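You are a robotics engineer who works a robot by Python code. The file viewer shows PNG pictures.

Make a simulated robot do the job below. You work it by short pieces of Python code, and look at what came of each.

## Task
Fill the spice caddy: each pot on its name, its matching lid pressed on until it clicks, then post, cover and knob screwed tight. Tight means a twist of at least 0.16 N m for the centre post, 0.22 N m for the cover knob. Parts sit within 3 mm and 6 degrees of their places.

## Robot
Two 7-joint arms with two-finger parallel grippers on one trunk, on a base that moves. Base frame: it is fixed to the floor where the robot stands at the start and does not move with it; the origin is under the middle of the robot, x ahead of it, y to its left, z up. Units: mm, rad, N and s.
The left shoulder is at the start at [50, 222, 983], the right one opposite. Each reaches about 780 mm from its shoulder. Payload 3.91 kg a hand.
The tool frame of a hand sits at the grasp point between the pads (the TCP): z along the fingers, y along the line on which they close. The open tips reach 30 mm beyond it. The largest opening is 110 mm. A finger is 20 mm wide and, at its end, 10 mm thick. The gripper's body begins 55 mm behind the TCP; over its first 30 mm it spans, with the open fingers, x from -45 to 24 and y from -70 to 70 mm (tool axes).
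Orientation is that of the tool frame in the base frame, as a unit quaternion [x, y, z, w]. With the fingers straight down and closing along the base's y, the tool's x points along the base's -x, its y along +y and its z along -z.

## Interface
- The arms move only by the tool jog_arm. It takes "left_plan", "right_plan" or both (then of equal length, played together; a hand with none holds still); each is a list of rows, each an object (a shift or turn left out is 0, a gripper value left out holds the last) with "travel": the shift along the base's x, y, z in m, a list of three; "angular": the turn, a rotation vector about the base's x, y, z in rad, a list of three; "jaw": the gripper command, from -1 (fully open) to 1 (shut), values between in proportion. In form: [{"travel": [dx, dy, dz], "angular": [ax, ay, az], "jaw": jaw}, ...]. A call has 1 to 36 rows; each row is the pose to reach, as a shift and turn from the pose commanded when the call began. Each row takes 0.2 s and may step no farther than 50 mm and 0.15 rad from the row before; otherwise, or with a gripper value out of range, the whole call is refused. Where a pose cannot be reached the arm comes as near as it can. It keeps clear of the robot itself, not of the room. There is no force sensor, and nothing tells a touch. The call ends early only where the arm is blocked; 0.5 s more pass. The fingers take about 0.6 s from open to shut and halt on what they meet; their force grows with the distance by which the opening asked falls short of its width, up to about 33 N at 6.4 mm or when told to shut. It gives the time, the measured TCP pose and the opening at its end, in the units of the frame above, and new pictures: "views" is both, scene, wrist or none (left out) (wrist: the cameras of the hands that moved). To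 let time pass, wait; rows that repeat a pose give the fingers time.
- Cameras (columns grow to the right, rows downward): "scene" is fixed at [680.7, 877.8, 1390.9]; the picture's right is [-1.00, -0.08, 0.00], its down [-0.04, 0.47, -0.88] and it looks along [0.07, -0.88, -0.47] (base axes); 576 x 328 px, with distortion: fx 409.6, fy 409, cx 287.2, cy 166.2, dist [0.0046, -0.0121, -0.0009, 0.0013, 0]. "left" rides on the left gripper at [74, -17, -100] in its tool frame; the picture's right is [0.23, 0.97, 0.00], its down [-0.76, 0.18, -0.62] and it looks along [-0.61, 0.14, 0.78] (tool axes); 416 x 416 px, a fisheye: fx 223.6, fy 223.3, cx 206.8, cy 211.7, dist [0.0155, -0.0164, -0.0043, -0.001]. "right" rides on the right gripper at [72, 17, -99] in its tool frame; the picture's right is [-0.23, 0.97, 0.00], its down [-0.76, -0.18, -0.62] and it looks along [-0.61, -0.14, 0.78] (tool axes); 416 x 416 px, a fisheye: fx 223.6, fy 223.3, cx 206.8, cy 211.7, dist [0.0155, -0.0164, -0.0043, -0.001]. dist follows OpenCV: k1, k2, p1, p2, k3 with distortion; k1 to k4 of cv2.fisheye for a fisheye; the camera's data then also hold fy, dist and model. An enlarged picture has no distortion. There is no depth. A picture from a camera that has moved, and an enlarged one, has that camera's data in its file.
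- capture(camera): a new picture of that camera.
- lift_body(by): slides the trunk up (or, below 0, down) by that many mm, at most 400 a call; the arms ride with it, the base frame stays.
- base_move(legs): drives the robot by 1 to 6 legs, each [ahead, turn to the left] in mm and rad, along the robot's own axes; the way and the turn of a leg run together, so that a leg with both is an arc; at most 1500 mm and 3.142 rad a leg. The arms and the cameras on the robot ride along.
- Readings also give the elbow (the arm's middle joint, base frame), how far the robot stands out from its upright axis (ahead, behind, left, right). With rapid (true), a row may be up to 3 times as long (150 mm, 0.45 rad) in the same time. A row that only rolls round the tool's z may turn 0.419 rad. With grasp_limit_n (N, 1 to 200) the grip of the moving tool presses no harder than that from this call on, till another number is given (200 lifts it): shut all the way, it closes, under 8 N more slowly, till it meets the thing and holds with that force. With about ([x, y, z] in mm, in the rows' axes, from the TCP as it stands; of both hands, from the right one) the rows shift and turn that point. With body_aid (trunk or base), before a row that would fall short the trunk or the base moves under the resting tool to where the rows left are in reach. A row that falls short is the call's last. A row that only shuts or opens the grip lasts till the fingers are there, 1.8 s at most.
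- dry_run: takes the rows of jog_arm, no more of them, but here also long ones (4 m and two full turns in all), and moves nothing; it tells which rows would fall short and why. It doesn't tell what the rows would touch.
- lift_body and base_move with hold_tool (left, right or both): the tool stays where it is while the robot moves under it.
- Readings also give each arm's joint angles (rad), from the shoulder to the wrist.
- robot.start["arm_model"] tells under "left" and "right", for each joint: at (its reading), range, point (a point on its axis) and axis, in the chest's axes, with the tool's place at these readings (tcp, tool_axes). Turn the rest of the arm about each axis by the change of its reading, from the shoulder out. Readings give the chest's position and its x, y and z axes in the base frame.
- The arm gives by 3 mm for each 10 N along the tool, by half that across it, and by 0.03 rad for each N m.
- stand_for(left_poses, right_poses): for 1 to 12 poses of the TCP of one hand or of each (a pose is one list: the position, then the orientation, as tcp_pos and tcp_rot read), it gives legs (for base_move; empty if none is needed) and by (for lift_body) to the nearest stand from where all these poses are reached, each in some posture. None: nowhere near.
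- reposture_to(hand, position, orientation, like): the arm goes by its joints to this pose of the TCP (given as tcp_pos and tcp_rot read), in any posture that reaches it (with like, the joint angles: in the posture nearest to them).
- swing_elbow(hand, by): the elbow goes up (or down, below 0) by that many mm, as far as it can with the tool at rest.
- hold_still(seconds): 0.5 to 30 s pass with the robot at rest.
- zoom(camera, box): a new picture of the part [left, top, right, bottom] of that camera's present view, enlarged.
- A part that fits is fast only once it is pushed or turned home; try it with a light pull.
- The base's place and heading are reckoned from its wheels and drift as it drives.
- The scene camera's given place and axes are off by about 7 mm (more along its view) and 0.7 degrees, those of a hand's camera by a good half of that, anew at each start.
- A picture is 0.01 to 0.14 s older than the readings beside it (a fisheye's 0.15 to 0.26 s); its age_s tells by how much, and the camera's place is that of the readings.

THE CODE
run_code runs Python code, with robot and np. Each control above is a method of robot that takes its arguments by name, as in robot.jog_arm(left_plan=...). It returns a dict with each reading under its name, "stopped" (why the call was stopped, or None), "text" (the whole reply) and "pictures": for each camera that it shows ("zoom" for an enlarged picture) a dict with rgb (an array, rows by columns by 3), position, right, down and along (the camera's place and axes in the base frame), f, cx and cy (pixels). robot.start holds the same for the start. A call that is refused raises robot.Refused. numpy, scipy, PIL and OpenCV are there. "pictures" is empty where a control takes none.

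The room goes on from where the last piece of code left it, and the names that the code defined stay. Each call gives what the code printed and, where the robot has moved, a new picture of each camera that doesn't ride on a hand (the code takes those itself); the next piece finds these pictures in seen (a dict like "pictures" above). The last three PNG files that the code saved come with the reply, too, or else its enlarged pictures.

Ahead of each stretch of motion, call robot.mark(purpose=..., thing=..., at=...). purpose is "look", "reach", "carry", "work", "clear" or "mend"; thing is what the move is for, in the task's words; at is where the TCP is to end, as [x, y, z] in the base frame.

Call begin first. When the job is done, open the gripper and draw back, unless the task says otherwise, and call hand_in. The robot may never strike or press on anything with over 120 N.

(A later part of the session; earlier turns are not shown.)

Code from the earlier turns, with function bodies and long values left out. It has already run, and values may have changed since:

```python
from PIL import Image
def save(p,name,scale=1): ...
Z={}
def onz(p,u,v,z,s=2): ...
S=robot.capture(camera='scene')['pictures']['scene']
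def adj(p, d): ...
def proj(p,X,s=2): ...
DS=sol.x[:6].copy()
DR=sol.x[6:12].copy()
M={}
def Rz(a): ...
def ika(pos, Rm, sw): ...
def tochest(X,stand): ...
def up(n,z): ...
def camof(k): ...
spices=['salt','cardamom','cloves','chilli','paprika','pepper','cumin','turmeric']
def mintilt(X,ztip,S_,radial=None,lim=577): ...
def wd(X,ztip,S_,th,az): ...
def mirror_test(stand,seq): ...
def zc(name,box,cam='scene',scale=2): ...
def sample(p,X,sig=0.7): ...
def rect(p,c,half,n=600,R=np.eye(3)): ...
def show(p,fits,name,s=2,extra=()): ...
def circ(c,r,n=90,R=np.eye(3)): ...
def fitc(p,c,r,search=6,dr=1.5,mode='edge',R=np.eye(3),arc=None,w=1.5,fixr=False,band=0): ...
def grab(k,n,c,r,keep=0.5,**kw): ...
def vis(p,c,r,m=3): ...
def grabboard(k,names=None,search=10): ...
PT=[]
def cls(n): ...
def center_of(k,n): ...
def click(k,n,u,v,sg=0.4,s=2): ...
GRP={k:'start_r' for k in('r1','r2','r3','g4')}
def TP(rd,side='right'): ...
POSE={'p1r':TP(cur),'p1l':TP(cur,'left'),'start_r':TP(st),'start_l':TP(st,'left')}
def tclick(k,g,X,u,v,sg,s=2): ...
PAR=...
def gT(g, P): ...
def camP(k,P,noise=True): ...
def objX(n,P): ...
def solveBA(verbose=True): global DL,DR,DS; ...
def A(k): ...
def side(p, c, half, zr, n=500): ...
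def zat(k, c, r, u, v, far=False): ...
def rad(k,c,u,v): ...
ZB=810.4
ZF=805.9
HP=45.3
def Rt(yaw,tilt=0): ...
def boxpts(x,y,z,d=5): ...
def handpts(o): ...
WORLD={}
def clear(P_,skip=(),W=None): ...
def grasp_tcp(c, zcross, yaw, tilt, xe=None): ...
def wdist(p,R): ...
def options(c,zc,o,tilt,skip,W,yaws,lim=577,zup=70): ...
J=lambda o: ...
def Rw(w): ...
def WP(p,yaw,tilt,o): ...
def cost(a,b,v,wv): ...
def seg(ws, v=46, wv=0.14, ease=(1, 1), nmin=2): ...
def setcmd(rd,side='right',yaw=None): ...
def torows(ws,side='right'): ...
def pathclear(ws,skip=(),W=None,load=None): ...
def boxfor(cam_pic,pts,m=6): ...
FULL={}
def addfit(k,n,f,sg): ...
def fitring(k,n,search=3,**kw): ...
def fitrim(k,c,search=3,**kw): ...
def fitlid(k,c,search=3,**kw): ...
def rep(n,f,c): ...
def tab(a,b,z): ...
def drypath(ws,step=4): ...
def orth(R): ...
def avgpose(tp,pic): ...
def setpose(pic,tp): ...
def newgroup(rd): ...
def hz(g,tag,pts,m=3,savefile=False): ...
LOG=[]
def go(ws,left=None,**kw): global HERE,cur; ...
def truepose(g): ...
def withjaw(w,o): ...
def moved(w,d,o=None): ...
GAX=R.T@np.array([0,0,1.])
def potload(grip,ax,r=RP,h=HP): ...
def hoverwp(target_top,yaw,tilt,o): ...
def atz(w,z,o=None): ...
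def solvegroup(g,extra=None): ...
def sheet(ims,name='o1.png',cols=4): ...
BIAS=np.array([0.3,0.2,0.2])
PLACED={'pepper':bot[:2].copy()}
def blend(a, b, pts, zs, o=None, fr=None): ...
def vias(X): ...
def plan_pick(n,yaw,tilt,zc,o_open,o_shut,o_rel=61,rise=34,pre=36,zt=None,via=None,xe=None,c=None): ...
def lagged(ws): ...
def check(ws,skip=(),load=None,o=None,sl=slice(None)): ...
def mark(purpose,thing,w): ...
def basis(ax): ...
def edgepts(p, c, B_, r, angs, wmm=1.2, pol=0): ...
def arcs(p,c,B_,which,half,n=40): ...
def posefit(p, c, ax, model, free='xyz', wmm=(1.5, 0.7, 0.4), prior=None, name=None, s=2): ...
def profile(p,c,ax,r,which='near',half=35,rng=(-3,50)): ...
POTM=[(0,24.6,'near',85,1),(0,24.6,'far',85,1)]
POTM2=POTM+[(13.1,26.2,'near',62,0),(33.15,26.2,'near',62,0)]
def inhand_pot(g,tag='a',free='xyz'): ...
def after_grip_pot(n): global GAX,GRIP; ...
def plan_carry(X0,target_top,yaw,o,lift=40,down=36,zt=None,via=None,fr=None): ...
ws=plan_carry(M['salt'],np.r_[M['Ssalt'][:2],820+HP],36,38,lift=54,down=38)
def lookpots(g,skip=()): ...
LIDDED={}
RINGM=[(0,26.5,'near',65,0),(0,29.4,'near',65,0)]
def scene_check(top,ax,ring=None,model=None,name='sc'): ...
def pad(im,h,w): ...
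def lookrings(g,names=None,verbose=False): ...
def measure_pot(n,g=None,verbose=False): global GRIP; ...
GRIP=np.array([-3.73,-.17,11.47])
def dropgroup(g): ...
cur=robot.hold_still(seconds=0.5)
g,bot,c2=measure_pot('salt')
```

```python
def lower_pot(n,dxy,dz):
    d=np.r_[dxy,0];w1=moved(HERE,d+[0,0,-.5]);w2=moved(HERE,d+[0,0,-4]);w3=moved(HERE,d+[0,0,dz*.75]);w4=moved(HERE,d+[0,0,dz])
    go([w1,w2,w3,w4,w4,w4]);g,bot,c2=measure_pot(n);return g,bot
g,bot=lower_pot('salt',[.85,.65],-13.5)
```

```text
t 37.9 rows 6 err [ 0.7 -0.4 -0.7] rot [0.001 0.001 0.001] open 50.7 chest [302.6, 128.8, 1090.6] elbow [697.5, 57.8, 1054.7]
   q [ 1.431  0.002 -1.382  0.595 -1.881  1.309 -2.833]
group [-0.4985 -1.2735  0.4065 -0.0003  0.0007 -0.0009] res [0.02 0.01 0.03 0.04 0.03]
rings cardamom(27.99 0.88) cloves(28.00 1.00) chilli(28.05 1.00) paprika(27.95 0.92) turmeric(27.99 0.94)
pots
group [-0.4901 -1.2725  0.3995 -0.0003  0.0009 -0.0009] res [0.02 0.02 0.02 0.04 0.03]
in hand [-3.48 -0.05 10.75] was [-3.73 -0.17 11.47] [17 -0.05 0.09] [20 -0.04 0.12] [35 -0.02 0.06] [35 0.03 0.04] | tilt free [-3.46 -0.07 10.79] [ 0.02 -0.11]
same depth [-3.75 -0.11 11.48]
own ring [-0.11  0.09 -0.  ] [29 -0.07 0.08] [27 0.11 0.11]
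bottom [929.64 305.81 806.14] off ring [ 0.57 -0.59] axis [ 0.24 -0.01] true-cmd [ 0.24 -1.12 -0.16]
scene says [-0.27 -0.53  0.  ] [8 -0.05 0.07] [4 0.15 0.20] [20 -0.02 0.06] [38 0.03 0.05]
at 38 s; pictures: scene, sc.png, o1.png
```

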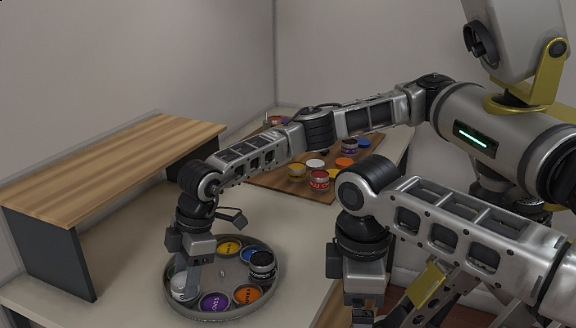

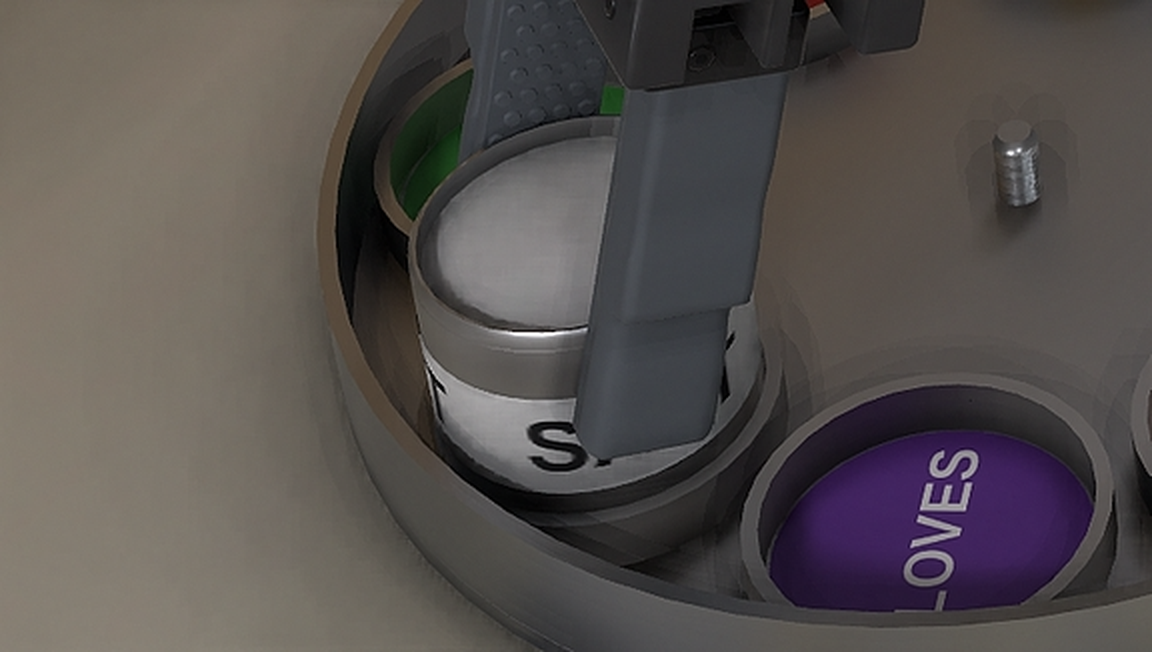

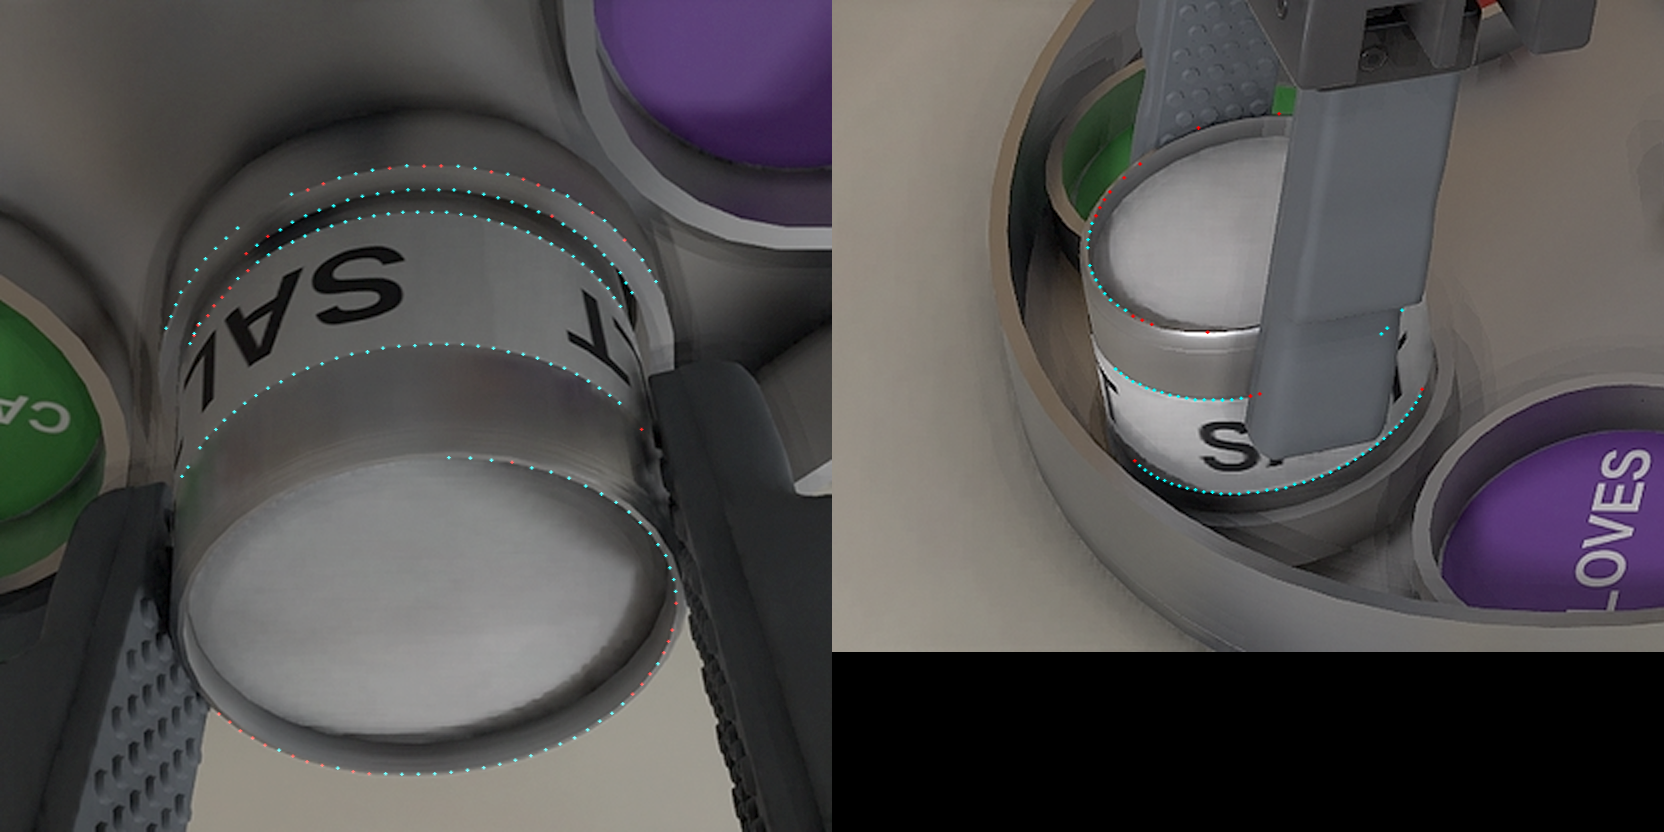

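```python
def setplaced(n,bot):
    PLACED[n]=bot[:2].copy();WORLD[n]=(bot[:2].copy(),26,ZF+HP);M[n+'@']=np.r_[bot[:2],851.4]
def refine_placed(names=None):
    ims=[]
    for n in names or PLACED:
        if n in LIDDED: continue
        c=M[n+'@'];zc('sc',boxfor(adj(S,DS),np.vstack([circ(c,34),circ(c-[0,0,45],34)]),2))
        c2,_,info,im=posefit(A('sc'),c,[0,0,1.],POTM2,'xy',wmm=(1.2,.7,.4),name='');print(n,'scene',c2,c2-c,'off ring',(c2-M['S'+n])[:2],info);ims.append(im[:,250:900])
    sheet(ims,'o2.png',3);return ims
def next_pot(prev,n,yaw,tilt,**kw):
    ws=plan_pick(n,yaw,tilt,ZB+HP-19,65,38,**kw)
    if check(ws[:-1]):
        mark('clear',prev+' pot',ws[2]);go(ws[:1]);mark('reach',n+' pot',ws[-1]);go(ws[1:]);return after_grip_pot(n)
def plan_carry(X0,target_top,yaw,o,lift=40,down=36,zt=None,via=None,fr=None):
    wh=hoverwp(target_top,yaw,np.degrees(HERE[4]),o);a=withjaw(HERE,o);a1=moved(a,[0,0,lift]);b1=moved(wh,[0,0,down]);zt=zt or max(a1[2],b1[2])+14
    v=vias(X0)[::-1] if via is None else via
    return [moved(a,[0,0,6]),moved(a,[0,0,lift*.45]),a1]+seg([a1,*blend(a1,b1,v,[zt]*len(v),o,fr),b1])+[moved(wh,[0,0,down*.45]),moved(wh,[0,0,3]),wh,wh,wh]
setplaced('salt',bot)
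for tl in(20,21,22): print(tl,options(M['Scardamom'],ZF+HP-19,60,tl,(),WORLD,range(-35,-9,5),lim=585))
g=next_pot('salt','cardamom',-45,21)
refine_placed(['salt']);
```

```text
20 [(-25, 581, np.float64(4.1), 'caddy'), (-20, 576, np.float64(4.1), 'salt'), (-15, 571, np.float64(2.3), 'salt'), (-10, 566, np.float64(0.2), 'salt')]
21 [(-25, 579, np.float64(4.0), 'caddy'), (-20, 574, np.float64(3.7), 'salt'), (-15, 568, np.float64(1.9), 'salt'), (-10, 564, np.float64(-0.1), 'salt')]
22 [(-30, 584, np.float64(4.0), 'caddy'), (-25, 578, np.float64(4.0), 'caddy'), (-20, 572, np.float64(3.3), 'salt'), (-15, 566, np.float64(1.5), 'salt'), (-10, 561, np.float64(-0.3), 'salt')]
rows 27 clear (3.5, 'salt', 4) reach 273..572
every row is in reach
t 38.5 rows 1 err [ 1.7 -1.2 -0. ] rot [0.001 0.001 0.001] open 61.4 chest [302.7, 128.9, 1090.6] elbow [697.8, 54.9, 1052.9]
   q [ 1.429  0.003 -1.384  0.593 -1.881  1.307 -2.833]
t 44.6 rows 27 err [-1.4  2.6 19.3] rot [ 0.007 -0.051 -0.001] open 38.1 chest [300.0, 131.6, 1091.8] elbow [364.9, -353.4, 1107.8]
   q [ 1.435  2.19  -1.672  1.433 -1.578  0.993 -2.73 ]
in hand [-0.52 -4.44 31.46] was [-0.7  -3.21 32.15] [6 -0.00 0.07] [6 0.01 0.22] [0 0.00 0.00] [1 -0.01 0.01] | tilt free [-0.64 -4.48 31.99] [-0.55 -0.17]
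salt scene [929.4  305.35 851.4 ] [-0.24 -0.46 -0.  ] off ring [ 0.33 -1.05] [8 0.01 0.04] [5 0.17 0.20] [40 -0.01 0.04] [39 0.02 0.04]
at 45 s; pictures: scene, o1.png, sc.png, o2.png
```

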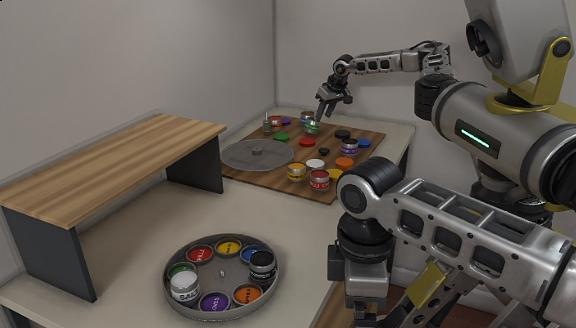

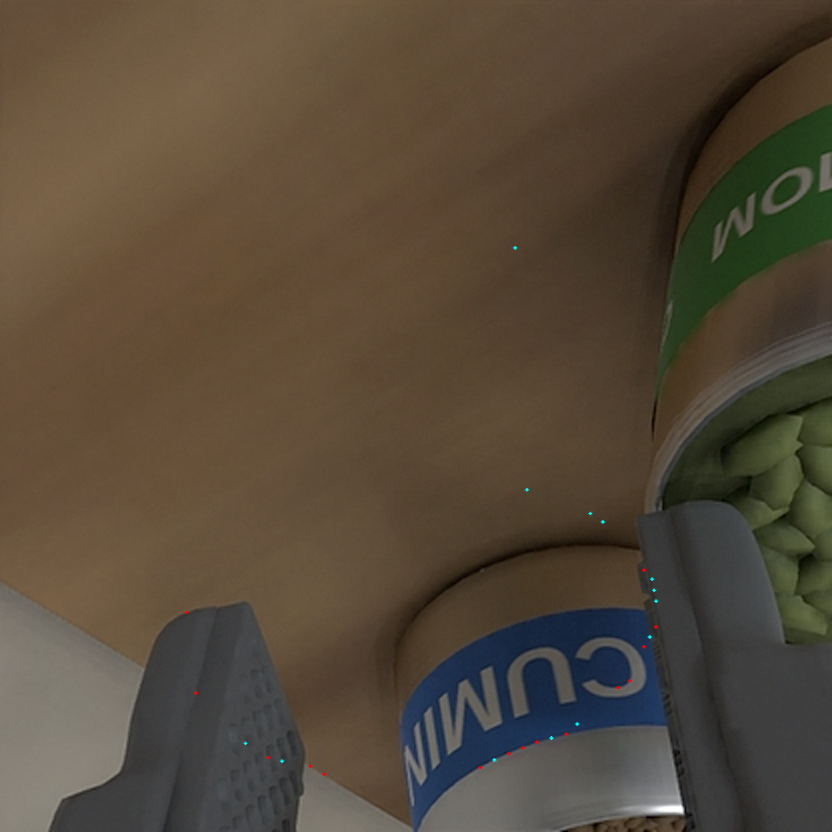

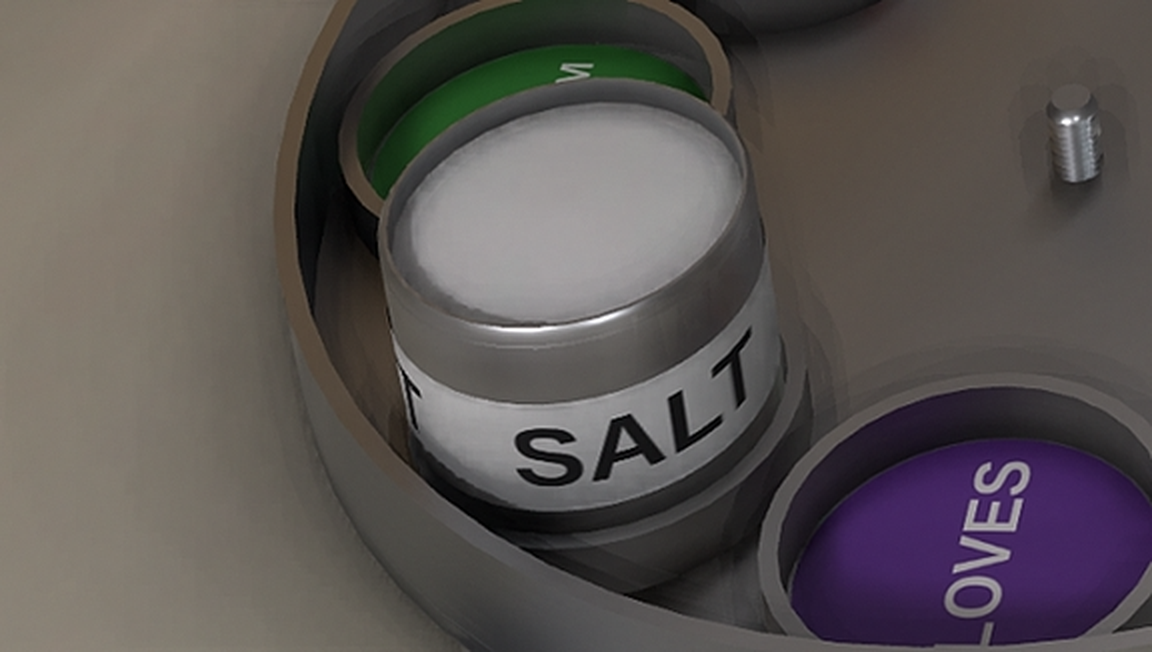

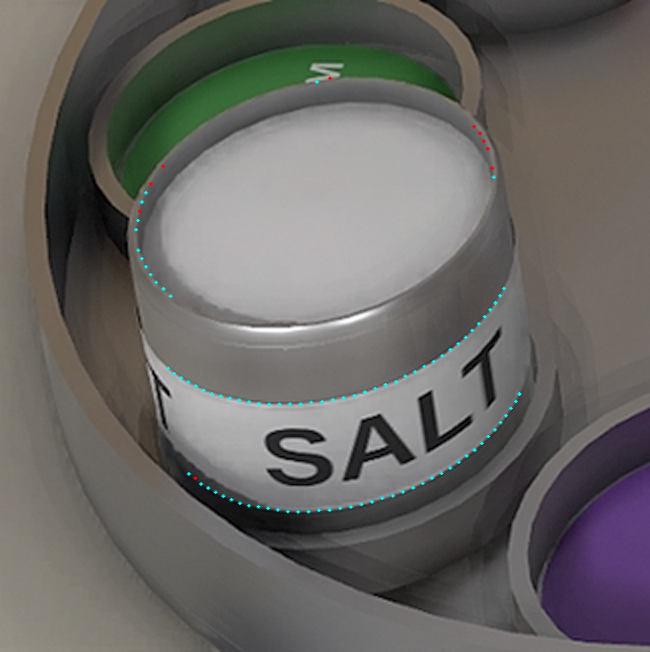

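```python
print(cur['text']);print(HERE,M['cardamom'])
save(FULL[g],'full.png',2);zc('sc',[265,80,375,160]);
p,R=POSE[g];k=hz(g,'w',circ(M['cardamom']-[0,0,20],90));show(A(k),[],'o1.png',extra=[(circ(M[n],25),(255,0,0)) for n in('cardamom','cumin')]);
show(A('sc'),[],'o2.png',extra=[(circ(M[n],25),(255,0,0)) for n in('cardamom','cumin','paprika','cloves')]+[(circ(M['L'+n],28),(255,0,0)) for n in spices]);
```

```text
time: 44.6
left_tcp_pos: [623.6, 457.2, 959.4]
left_tcp_rot: [-0.001, 1.0, -0.003, 0.0]
left_opening: 110.1
left_joint angles: [1.787, 0.866, -1.644, 1.913, -1.405, 1.611, -2.44]
left_elbow: [393.3, 622.6, 1136.9]
right_tcp_pos: [669.8, -532.7, 885.2]
right_tcp_rot: [0.379, 0.904, -0.057, 0.19]
right_opening: 38.1
right_joint angles: [1.435, 2.19, -1.672, 1.433, -1.578, 0.993, -2.73]
right_elbow: [364.9, -353.4, 1107.8]
right joints allow a turn about the tool's z of: [5.76, -0.175]
trunk travel left (down, up): [-333.0, 150.0]
robot x, y, heading: [302.9, 127.5, 0.349]
stands out: [461.0, 293.0, 502.0, 777.0]
chest position: [300.0, 131.6, 1091.8]
chest axes: [[0.9404, 0.3399, 0.0017], [-0.3399, 0.9404, -0.0052], [-0.0033, 0.0043, 1.0]]
[ 671.2  -535.27  865.94   -0.79    0.37   38.  ] [ 676.46 -540.03  855.74]
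at 45 s; pictures: sc.png, o1.png, o2.png
```

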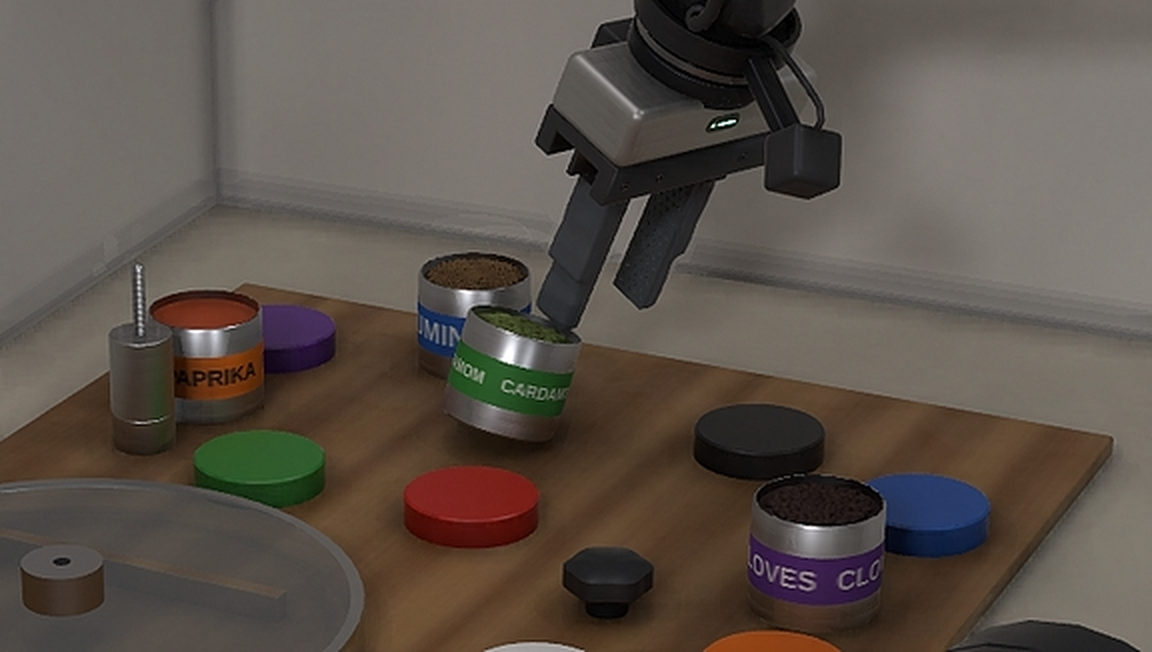

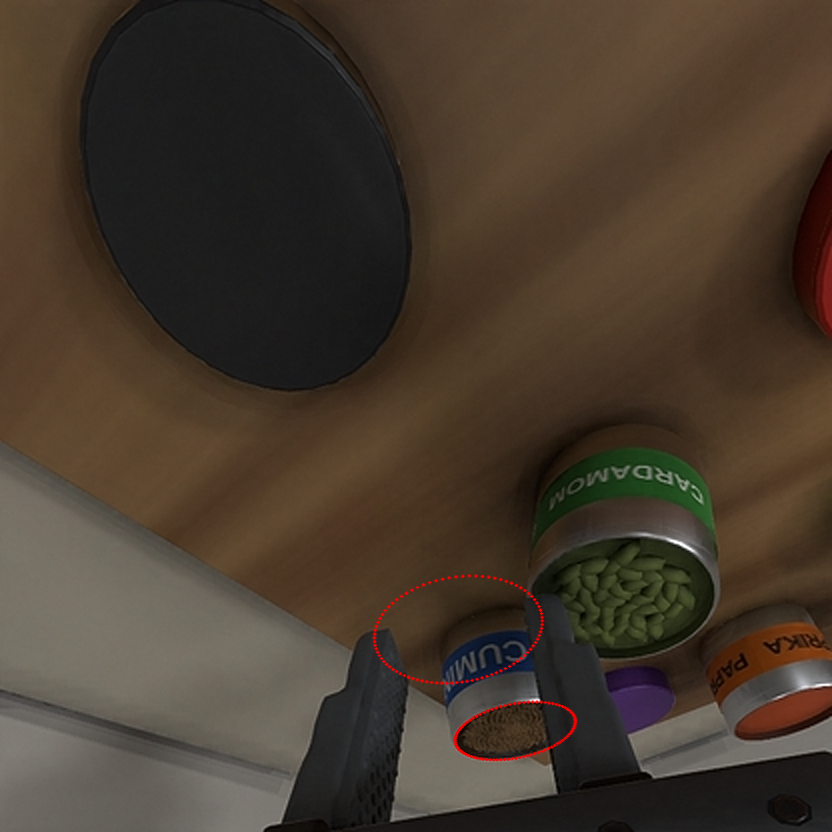

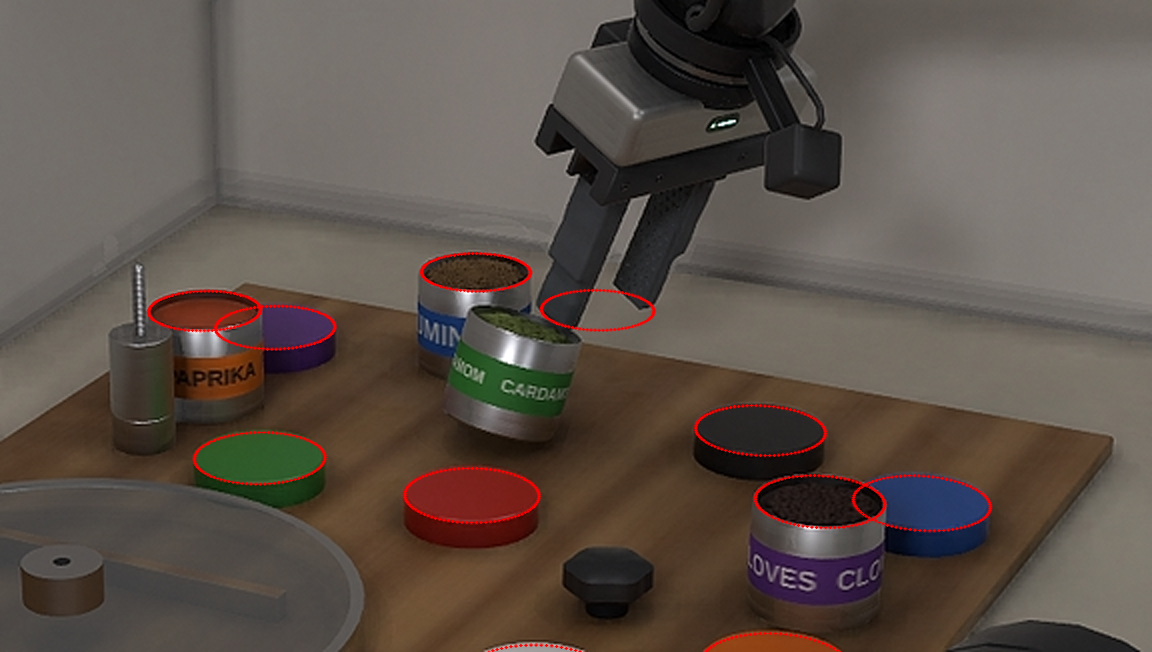

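```python
dropgroup(g)
ws=[moved(HERE,[0,0,z],o) for z,o in((6,38),(12,38),(16,38),(17.5,45),(19,52),(20.5,59),(23,65),(28,65),(38,65),(50,65),(55,65),(55,65),(55,65))]
mark('mend','cardamom pot',ws[-1]);go(ws)
g=newgroup(cur);save(FULL[g],'full.png',2);zc('sc',[265,80,375,160])
```

```text
t 47.6 rows 13 err [-0.2 -1.3 -1.1] rot [-0.001 -0.001  0.003] open 65.3 chest [302.9, 129.3, 1091.0] elbow [367.9, -354.6, 1121.7]
   q [ 1.377  2.185 -1.525  1.429 -1.587  1.134 -2.735]
at 48 s; pictures: scene, full.png, sc.png
```

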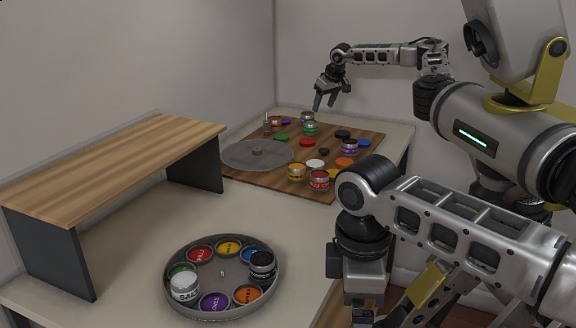

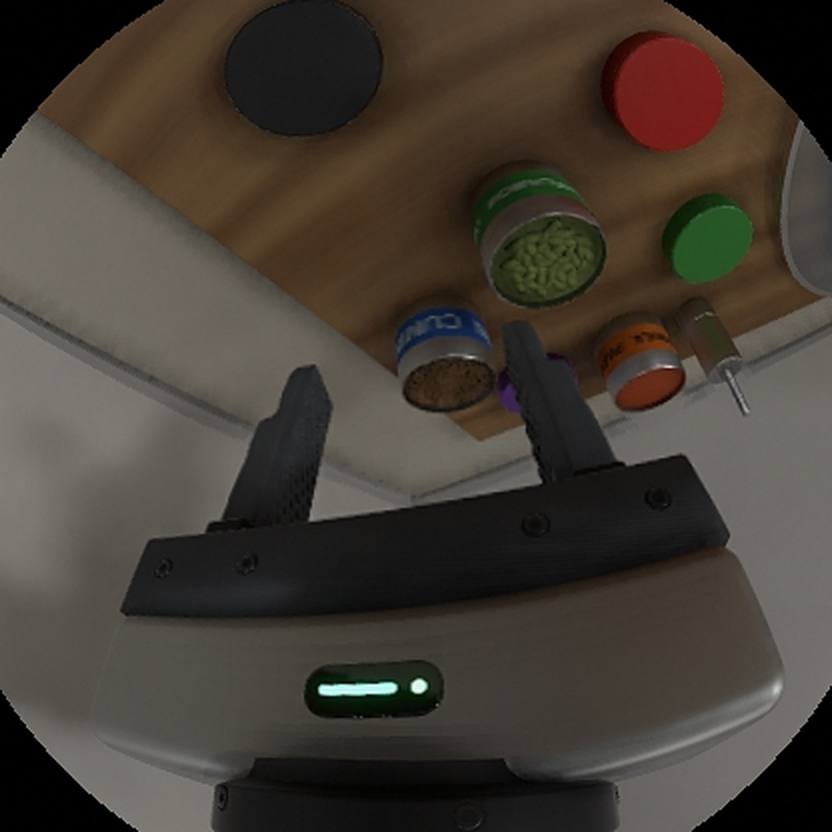

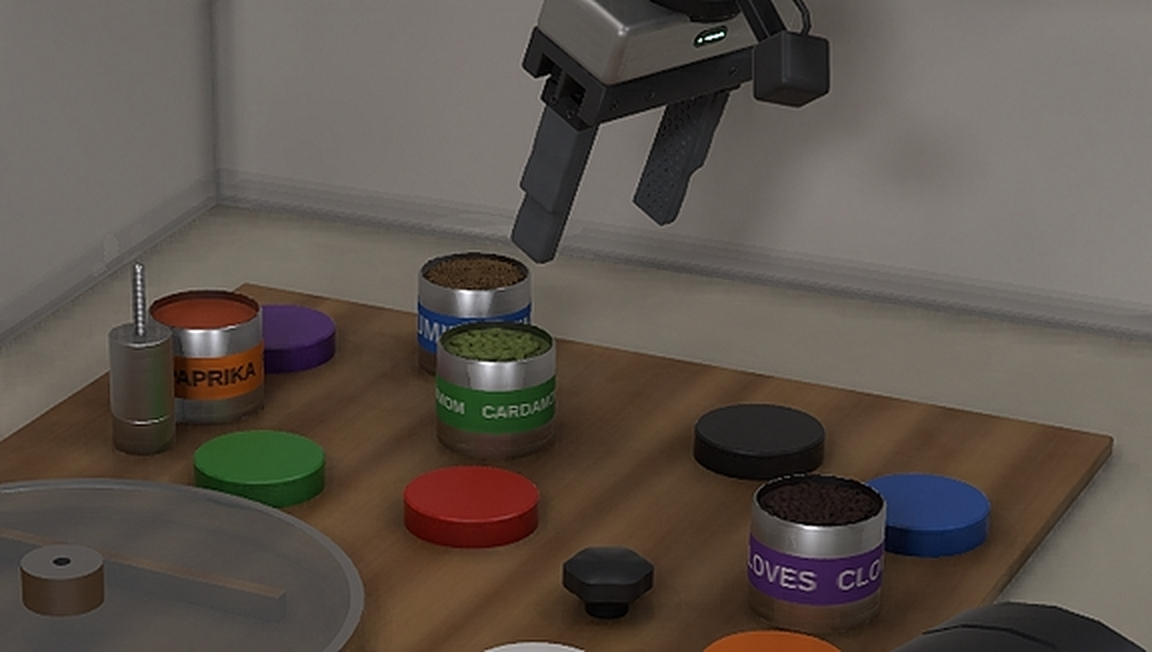

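```python
c0=onz(adj(FULL[g],DR),549,260,855.7);k=hz(g,'a',np.vstack([circ(c0,36),circ(c0-[0,0,45],36)]));f=fitrim(k,c0,6)
c2,_,info,_=posefit(A(k),f['c'],[0,0,1.],POTM2,'xy',name='o1.png');print(c2,info,c2-M['cardamom'])
c3,_,info,_=posefit(A('sc'),c2,[0,0,1.],POTM2,'xy');print(c3,info)
CARD=c2
# replay the last path on my arm model
Hs=HERE.copy();HERE=LOG[-3][0].copy();wsb=plan_pick('cardamom',-45,21,ZB+HP-19,65,38);HERE=Hs
STAND=(303.,128.5,0.349,1090.6)
def joints(w,sw):
    P=tochest(w[:3],STAND);Rm=Rz(-STAND[2])@Rw(w)
    qs=[q for q in ika(P,Rm,sw) if q[2]<0.2 and q[5]>0]
    qs.sort(key=lambda q:abs(q[0]-1.4));return qs[0] if qs else None
for w in wsb: print(w[:3],np.degrees(w[3:5]),joints(w,np.radians(90)))
```

```text
[ 719.74 -499.81  855.7 ] [31 0.02 0.08] [0 0.35 0.35] [36 -0.06 0.07] [33 0.07 0.07] [43.28 40.22 -0.04]
[ 720.29 -500.22  855.7 ] [7 -0.11 0.20] [9 0.10 0.16] [16 -0.13 0.17] [14 0.09 0.09]
[924.21 303.12 861.72] [36. 15.] [ 1.49  0.01 -1.59  0.6  -1.68  1.25 -2.81]
[924.21 303.12 873.72] [36. 15.] [ 1.51  0.02 -1.59  0.62 -1.67  1.27 -2.81]
[924.21 303.12 895.72] [36. 15.] [ 1.55  0.02 -1.58  0.63 -1.66  1.3  -2.8 ]
[916.11 286.82 897.7 ] [34.34 15.12] [ 1.55  0.13 -1.58  0.82 -1.69  1.32 -2.69]
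[901.17 256.13 901.38] [31.21 15.35] [ 1.56  0.29 -1.57  1.08 -1.73  1.34 -2.52]
[881.79 214.93 906.12] [27.04 15.66] [ 1.57  0.45 -1.57  1.35 -1.77  1.37 -2.35]
[863.07 173.39 910.54] [22.87 15.97] [ 1.58  0.6  -1.57  1.56 -1.79  1.4  -2.22]
[845.06 131.49 914.46] [18.68 16.28] [ 1.58  0.75 -1.57  1.74 -1.8   1.43 -2.12]
[827.81  89.22 917.73] [14.47 16.59] [ 1.59  0.89 -1.57  1.89 -1.81  1.45 -2.04]
[811.4   46.56 920.17] [10.26 16.91] [ 1.61  1.04 -1.57  2.02 -1.81  1.47 -1.98]
[795.88   3.52 921.62] [ 6.03 17.22] [ 1.62  1.19 -1.59  2.12 -1.81  1.47 -1.96]
[781.29 -39.87 921.94] [ 1.79 17.53] [ 1.66  1.35 -1.62  2.21 -1.82  1.47 -1.96]
[767.12 -83.39 921.94] [-2.43 17.85] [ 1.91  1.51 -1.87  2.27 -1.82  1.46 -1.98]
[ 753.31 -127.04  921.94] [-6.63 18.16] [ 1.4   1.68 -1.36  2.3  -1.81  1.44 -2.03]
[ 740.04 -170.85  921.94] [-10.83  18.47] [ 1.5   1.83 -1.46  2.31 -1.81  1.42 -2.11]
[ 727.49 -214.87  921.94] [-15.02  18.78] [ 1.53  1.97 -1.49  2.29 -1.8   1.39 -2.19]
[ 715.84 -259.13  921.94] [-19.22  19.09] [ 1.54  2.09 -1.51  2.24 -1.79  1.36 -2.28]
[ 705.28 -303.67  921.94] [-23.42  19.4 ] [ 1.54  2.18 -1.52  2.17 -1.77  1.34 -2.37]
[ 696.05 -348.51  921.94] [-27.64  19.71] [ 1.54  2.24 -1.52  2.07 -1.76  1.32 -2.45]
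[ 688.32 -393.62  921.71] [-31.88  20.03] [ 1.55  2.26 -1.53  1.95 -1.75  1.3  -2.52]
[ 681.73 -438.74  917.86] [-36.08  20.34] [ 1.56  2.27 -1.55  1.81 -1.74  1.27 -2.59]
[ 676.19 -483.65  910.96] [-40.24  20.65] [ 1.58  2.24 -1.58  1.65 -1.74  1.25 -2.65]
[ 672.76 -517.29  905.04] [-43.35  20.88] [ 1.59  2.21 -1.6   1.51 -1.73  1.23 -2.71]
[ 671.2  -535.27  901.94] [-45.  21.] [ 1.6   2.19 -1.61  1.43 -1.73  1.21 -2.73]
[ 671.2  -535.27  881.94] [-45.  21.] [ 1.66  2.19 -1.69  1.43 -1.76  1.18 -2.73]
[ 671.2  -535.27  868.94] [-45.  21.] [ 1.7   2.19 -1.73  1.42 -1.78  1.16 -2.73]
[ 671.2  -535.27  865.94] [-45.  21.] [ 1.7   2.19 -1.74  1.42 -1.78  1.16 -2.73]
[ 671.2  -535.27  865.94] [-45.  21.] [ 1.7   2.19 -1.74  1.42 -1.78  1.16 -2.73]
at 48 s; pictures: o1.png
```

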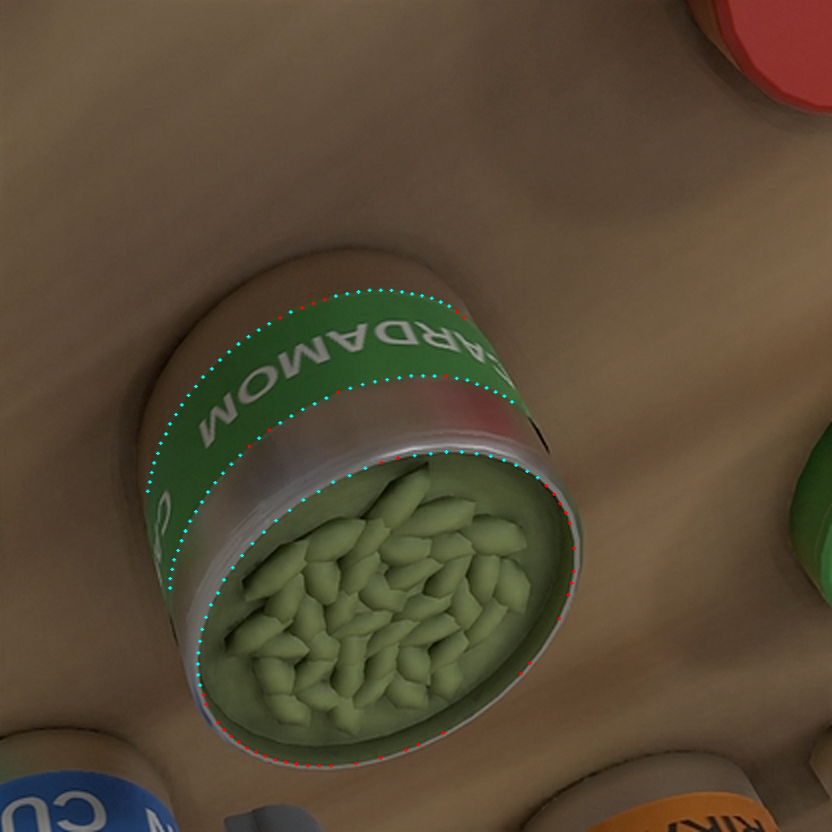

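```python
M['cardamom']=np.array([720.0,-500.0,855.74]);PT[:]=[o for o in PT];
# keep the old observations under the old name
PT[:]=[(o[0],'cardamom@old',*o[2:]) if o[1]=='cardamom' else o for o in PT];M['cardamom@old']=np.array([676.46,-540.03,855.74]);PAR['o_cardamom@old']=M['cardamom@old'].copy();PAR.pop('o_cardamom')
WORLD['cardamom']=(M['cardamom'][:2].copy(),26,ZB+HP)
def findpot(g,n,search=8):
    c=M[n];k=hz(g,'r',np.vstack([circ(c,38),circ(c-[0,0,45],38)]));f=fitrim(k,c,search)
    if f is None: return None,k,None
    c2,_,info,im=posefit(A(k),f['c'],[0,0,1.],POTM2,'xyz',name='');cnt=[int(x[1:]) for x in info.split() if x[0]=='[']
    print(n,'seen',c2,'d',c2-c,info);return (c2 if sum(cnt)>70 else None),k,im
pg,_=grasp_tcp(M['cardamom'],ZB+HP-19,np.radians(-45),np.radians(21));wg=WP(pg-BIAS,-45,21,66)
ws=seg([HERE,moved(wg,[-12,-10,44],66),moved(wg,[0,0,34])],v=30)+[moved(wg,[0,0,18]),moved(wg,[0,0,5]),wg,wg,wg]
ws=[withjaw(w,65) for w in ws]
if check(ws):
    mark('mend','cardamom pot',ws[-1]);go(ws);g=newgroup(cur);c2,k,im=findpot(g,'cardamom');Image.fromarray(im).save('o1.png');p,R=POSE[g];print(R.T@(c2-p))
```

```text
rows 9 clear (6.1, 'cardamom', 12) reach 452..463
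every row is in reach
t 49.5 rows 9 err [ 0.4 -1.1 -0.8] rot [-0.001 -0.001  0.003] open 65.3 chest [302.9, 129.3, 1091.3] elbow [399.3, -360.4, 1117.3]
   q [ 1.358  2.07  -1.658  1.494 -1.662  0.997 -2.52 ]
cardamom seen [ 720.33 -499.67  854.92] d [ 0.33  0.33 -0.82] [35 0.04 0.05] [39 0.01 0.04] [38 -0.02 0.05] [40 -0.01 0.04]
[-1.9   1.1  12.21]
at 50 s; pictures: scene, o1.png
```

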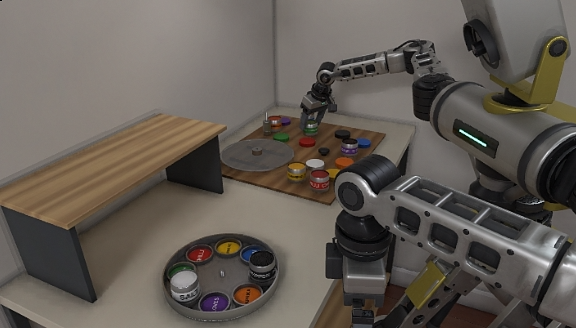

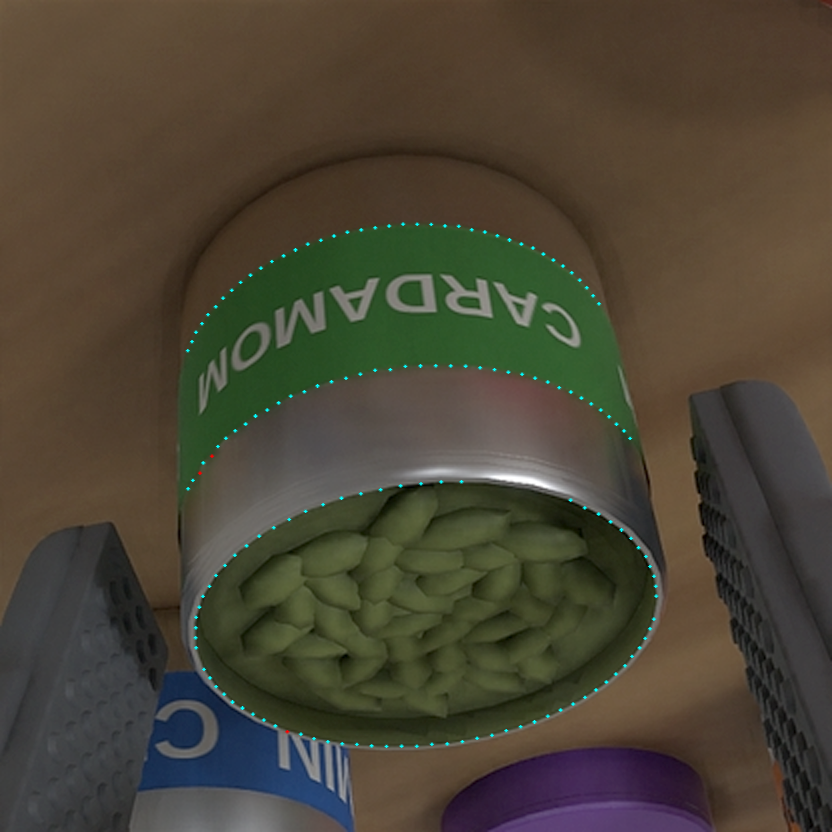

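```python
def caddy_check():
    zc('cd',[158,226,290,328]);ds=[]
    f=fitc(A('cd'),np.r_[M['stud'][:2],825.5],114.6,search=3,dr=.8,mode='band',band=2.4,w=2)
    print('caddy wall',(f['c']-M['stud'])[:2],'inl %.2f'%f['inl'],end=' | ')
    for n in spices:
        if n in PLACED: continue
        f2=fitring('cd','S'+n,2)
        if f2 is not None and f2['inl']>.6: print(n,(f2['c']-M['S'+n])[:2],end=' ')
    print();return f['inl']>.5 and np.linalg.norm((f['c']-M['stud'])[:2])<1.5
def carry_pot(n,yaw,**kw):
    ws=plan_carry(M[n],np.r_[M['S'+n][:2],819.5+HP],yaw,38,lift=kw.pop('lift',58),down=kw.pop('down',46),**kw)
    if check(ws,skip=('caddy',),load=potload(GRIP,GAX),o=51) and caddy_check():
        mark('carry',n+' pot',moved(ws[-1],[0,0,-14]));go(ws);return measure_pot(n)
go([withjaw(HERE,38)]);g=after_grip_pot('cardamom')
if abs(cur['right_opening']-50.8)<1: g,bot,c2=carry_pot('cardamom',-22)
```

```text
t 50.1 rows 1 err [ 0.5 -1.  -0.6] rot [-0.001 -0.001  0.003] open 50.7 chest [302.9, 129.3, 1091.3] elbow [399.3, -360.4, 1117.3]
   q [ 1.358  2.07  -1.658  1.494 -1.662  0.997 -2.52 ]
in hand [-1.75 -0.09 12.5 ] was [-0.91  0.05 11.22] [32 0.03 0.05] [39 -0.01 0.03] [36 -0.01 0.03] [40 0.01 0.04] | tilt free [-1.74 -0.11 12.47] [-0.11 -0.09]
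rows 28 clear (10.9, 'salt', 48) reach 269..575
every row is in reach
caddy wall [-0.05 -0.03] inl 0.90 | cardamom [ 0.06 -0.04] cloves [ 0.02 -0.03] chilli [0.04 0.  ] paprika [ 0.01 -0.05] turmeric [ 0.05 -0.05] 
t 55.8 rows 28 err [-1.2  2.  -0.3] rot [-0.001 -0.002  0.003] open 50.7 chest [302.9, 129.3, 1091.5] elbow [693.3, 64.8, 1063.8]
   q [ 1.478 -0.024 -1.489  0.539 -2.047  1.435 -1.82 ]
group [-0.1486 -1.2704 -0.1372 -0.0001 -0.      0.0001] res [0.03 0.03 0.03]
rings chilli(28.08 1.00) cumin(27.97 0.84) turmeric(27.97 0.99)
pots
group [-0.1573 -1.2589 -0.1297 -0.0001 -0.      0.0001] res [0.03 0.04 0.03]
in hand [-1.58 -0.13 12.21] was [-1.75 -0.09 12.5 ] [26 -0.00 0.04] [30 -0.03 0.05] [35 -0.04 0.08] [35 0.02 0.04] | tilt free [-1.58 -0.14 12.23] [-0.18  0.14]
same depth [-1.67 -0.16 12.47]
own ring [-0.28  0.11 -0.  ] [29 -0.07 0.07] [17 0.13 0.13]
bottom [955.8  249.51 819.4 ] off ring [-0.75  0.26] axis [-0.1   0.02] true-cmd [-0.45  0.49  0.09]
scene says [-0.12 -0.14 -0.  ] [8 -0.12 0.12] [0 0.00 0.00] [30 -0.00 0.06] [21 0.02 0.07]
at 56 s; pictures: scene, cd.png, sc.png, o1.png
```

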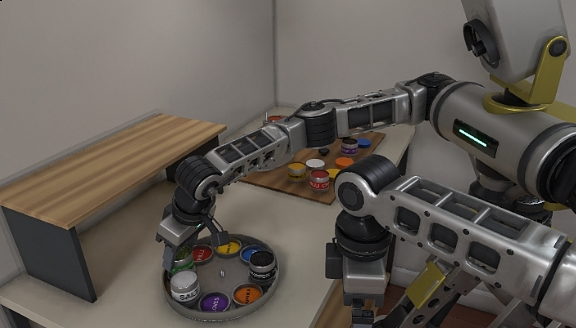

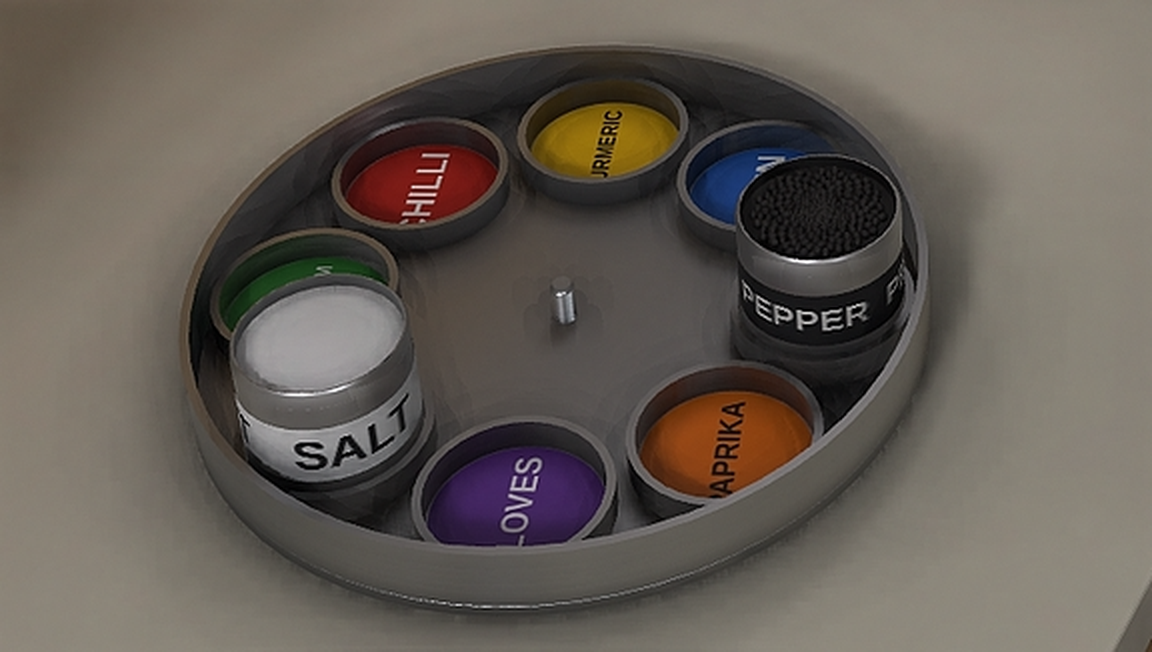

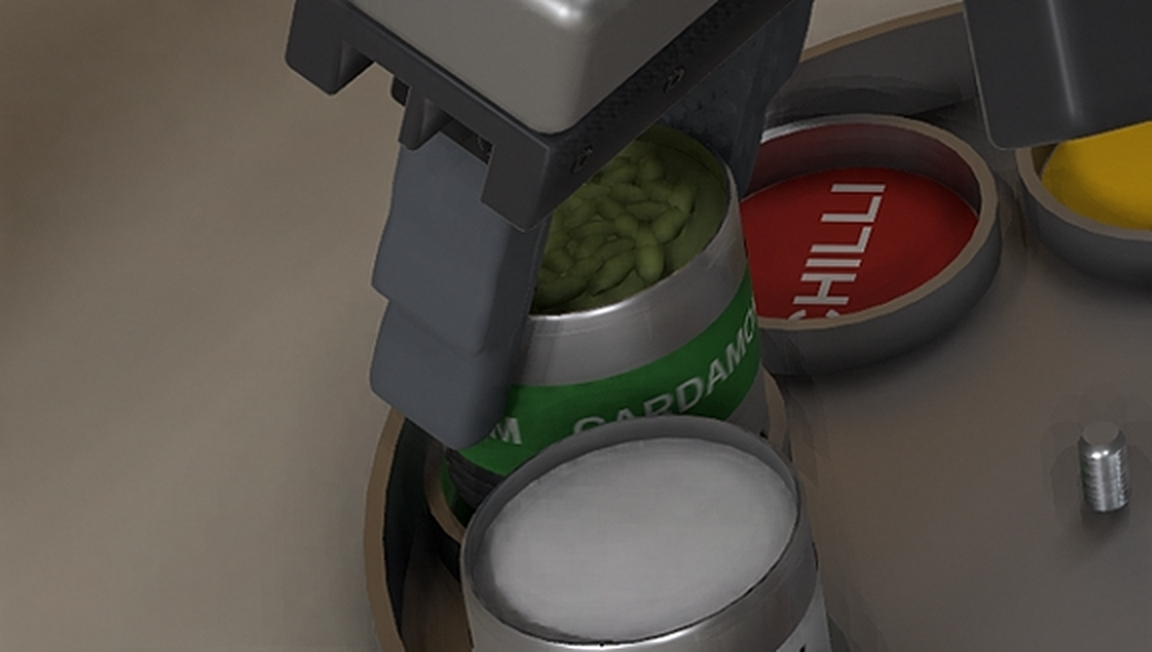

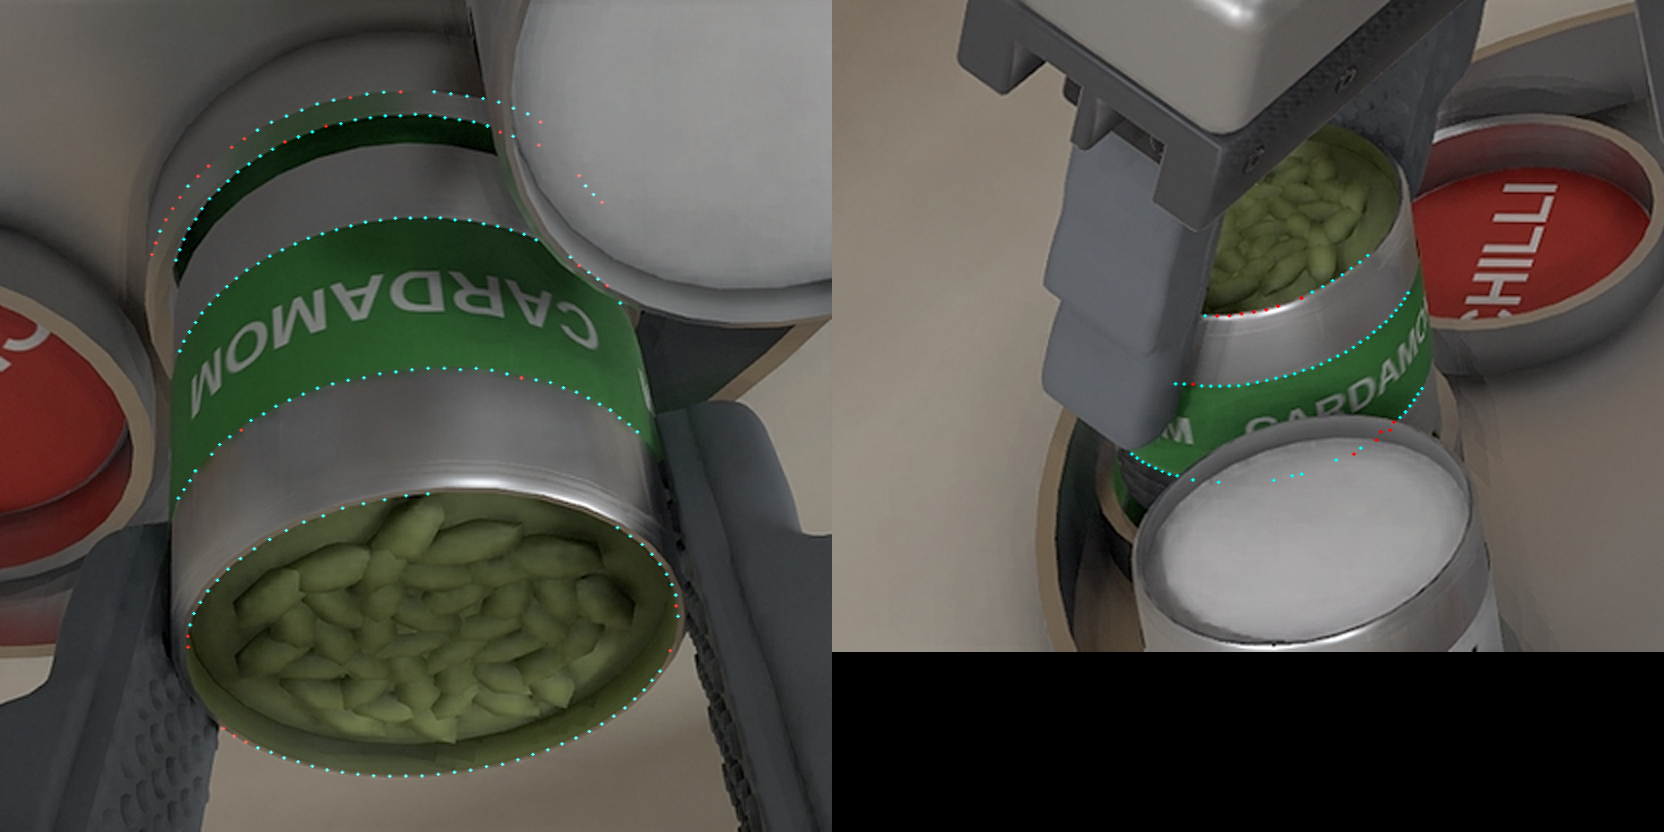

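```python
g,bot=lower_pot('cardamom',[.7,-.1],-13.6)
```

```text
t 57.1 rows 6 err [-0.3  0.1  1.2] rot [-0.002 -0.004  0.003] open 50.7 chest [302.8, 129.2, 1091.5] elbow [693.0, 68.3, 1060.4]
   q [ 1.456 -0.037 -1.496  0.511 -2.053  1.407 -1.826]
group [ 0.4257 -0.0677 -1.6819  0.      0.0003  0.0006] res [0.04 0.04]
rings chilli(28.09 0.87) turmeric(27.94 0.98)
pots
group [ 0.4319 -0.0895 -1.6855  0.      0.0003  0.0006] res [0.04 0.04]
in hand [-1.52 -0.09 11.96] was [-1.75 -0.09 12.5 ] [26 0.00 0.06] [20 -0.11 0.13] [33 -0.05 0.06] [31 0.05 0.07] | tilt free [-1.51 -0.07 11.96] [-0.3   0.29]
same depth [-1.72 -0.11 12.49]
own ring [-0.04  0.08  0.  ] [5 -0.15 0.25] [25 0.01 0.03]
bottom [956.75 249.06 805.82] off ring [ 0.2  -0.19] axis [-0.13  0.07] true-cmd [-0.29  0.16  0.1 ]
scene says [-0.26 -0.17 -0.  ] [10 -0.05 0.10] [0 -0.13 0.29] [16 0.00 0.05] [2 0.17 0.27]
at 57 s; pictures: scene, sc.png, o1.png
```

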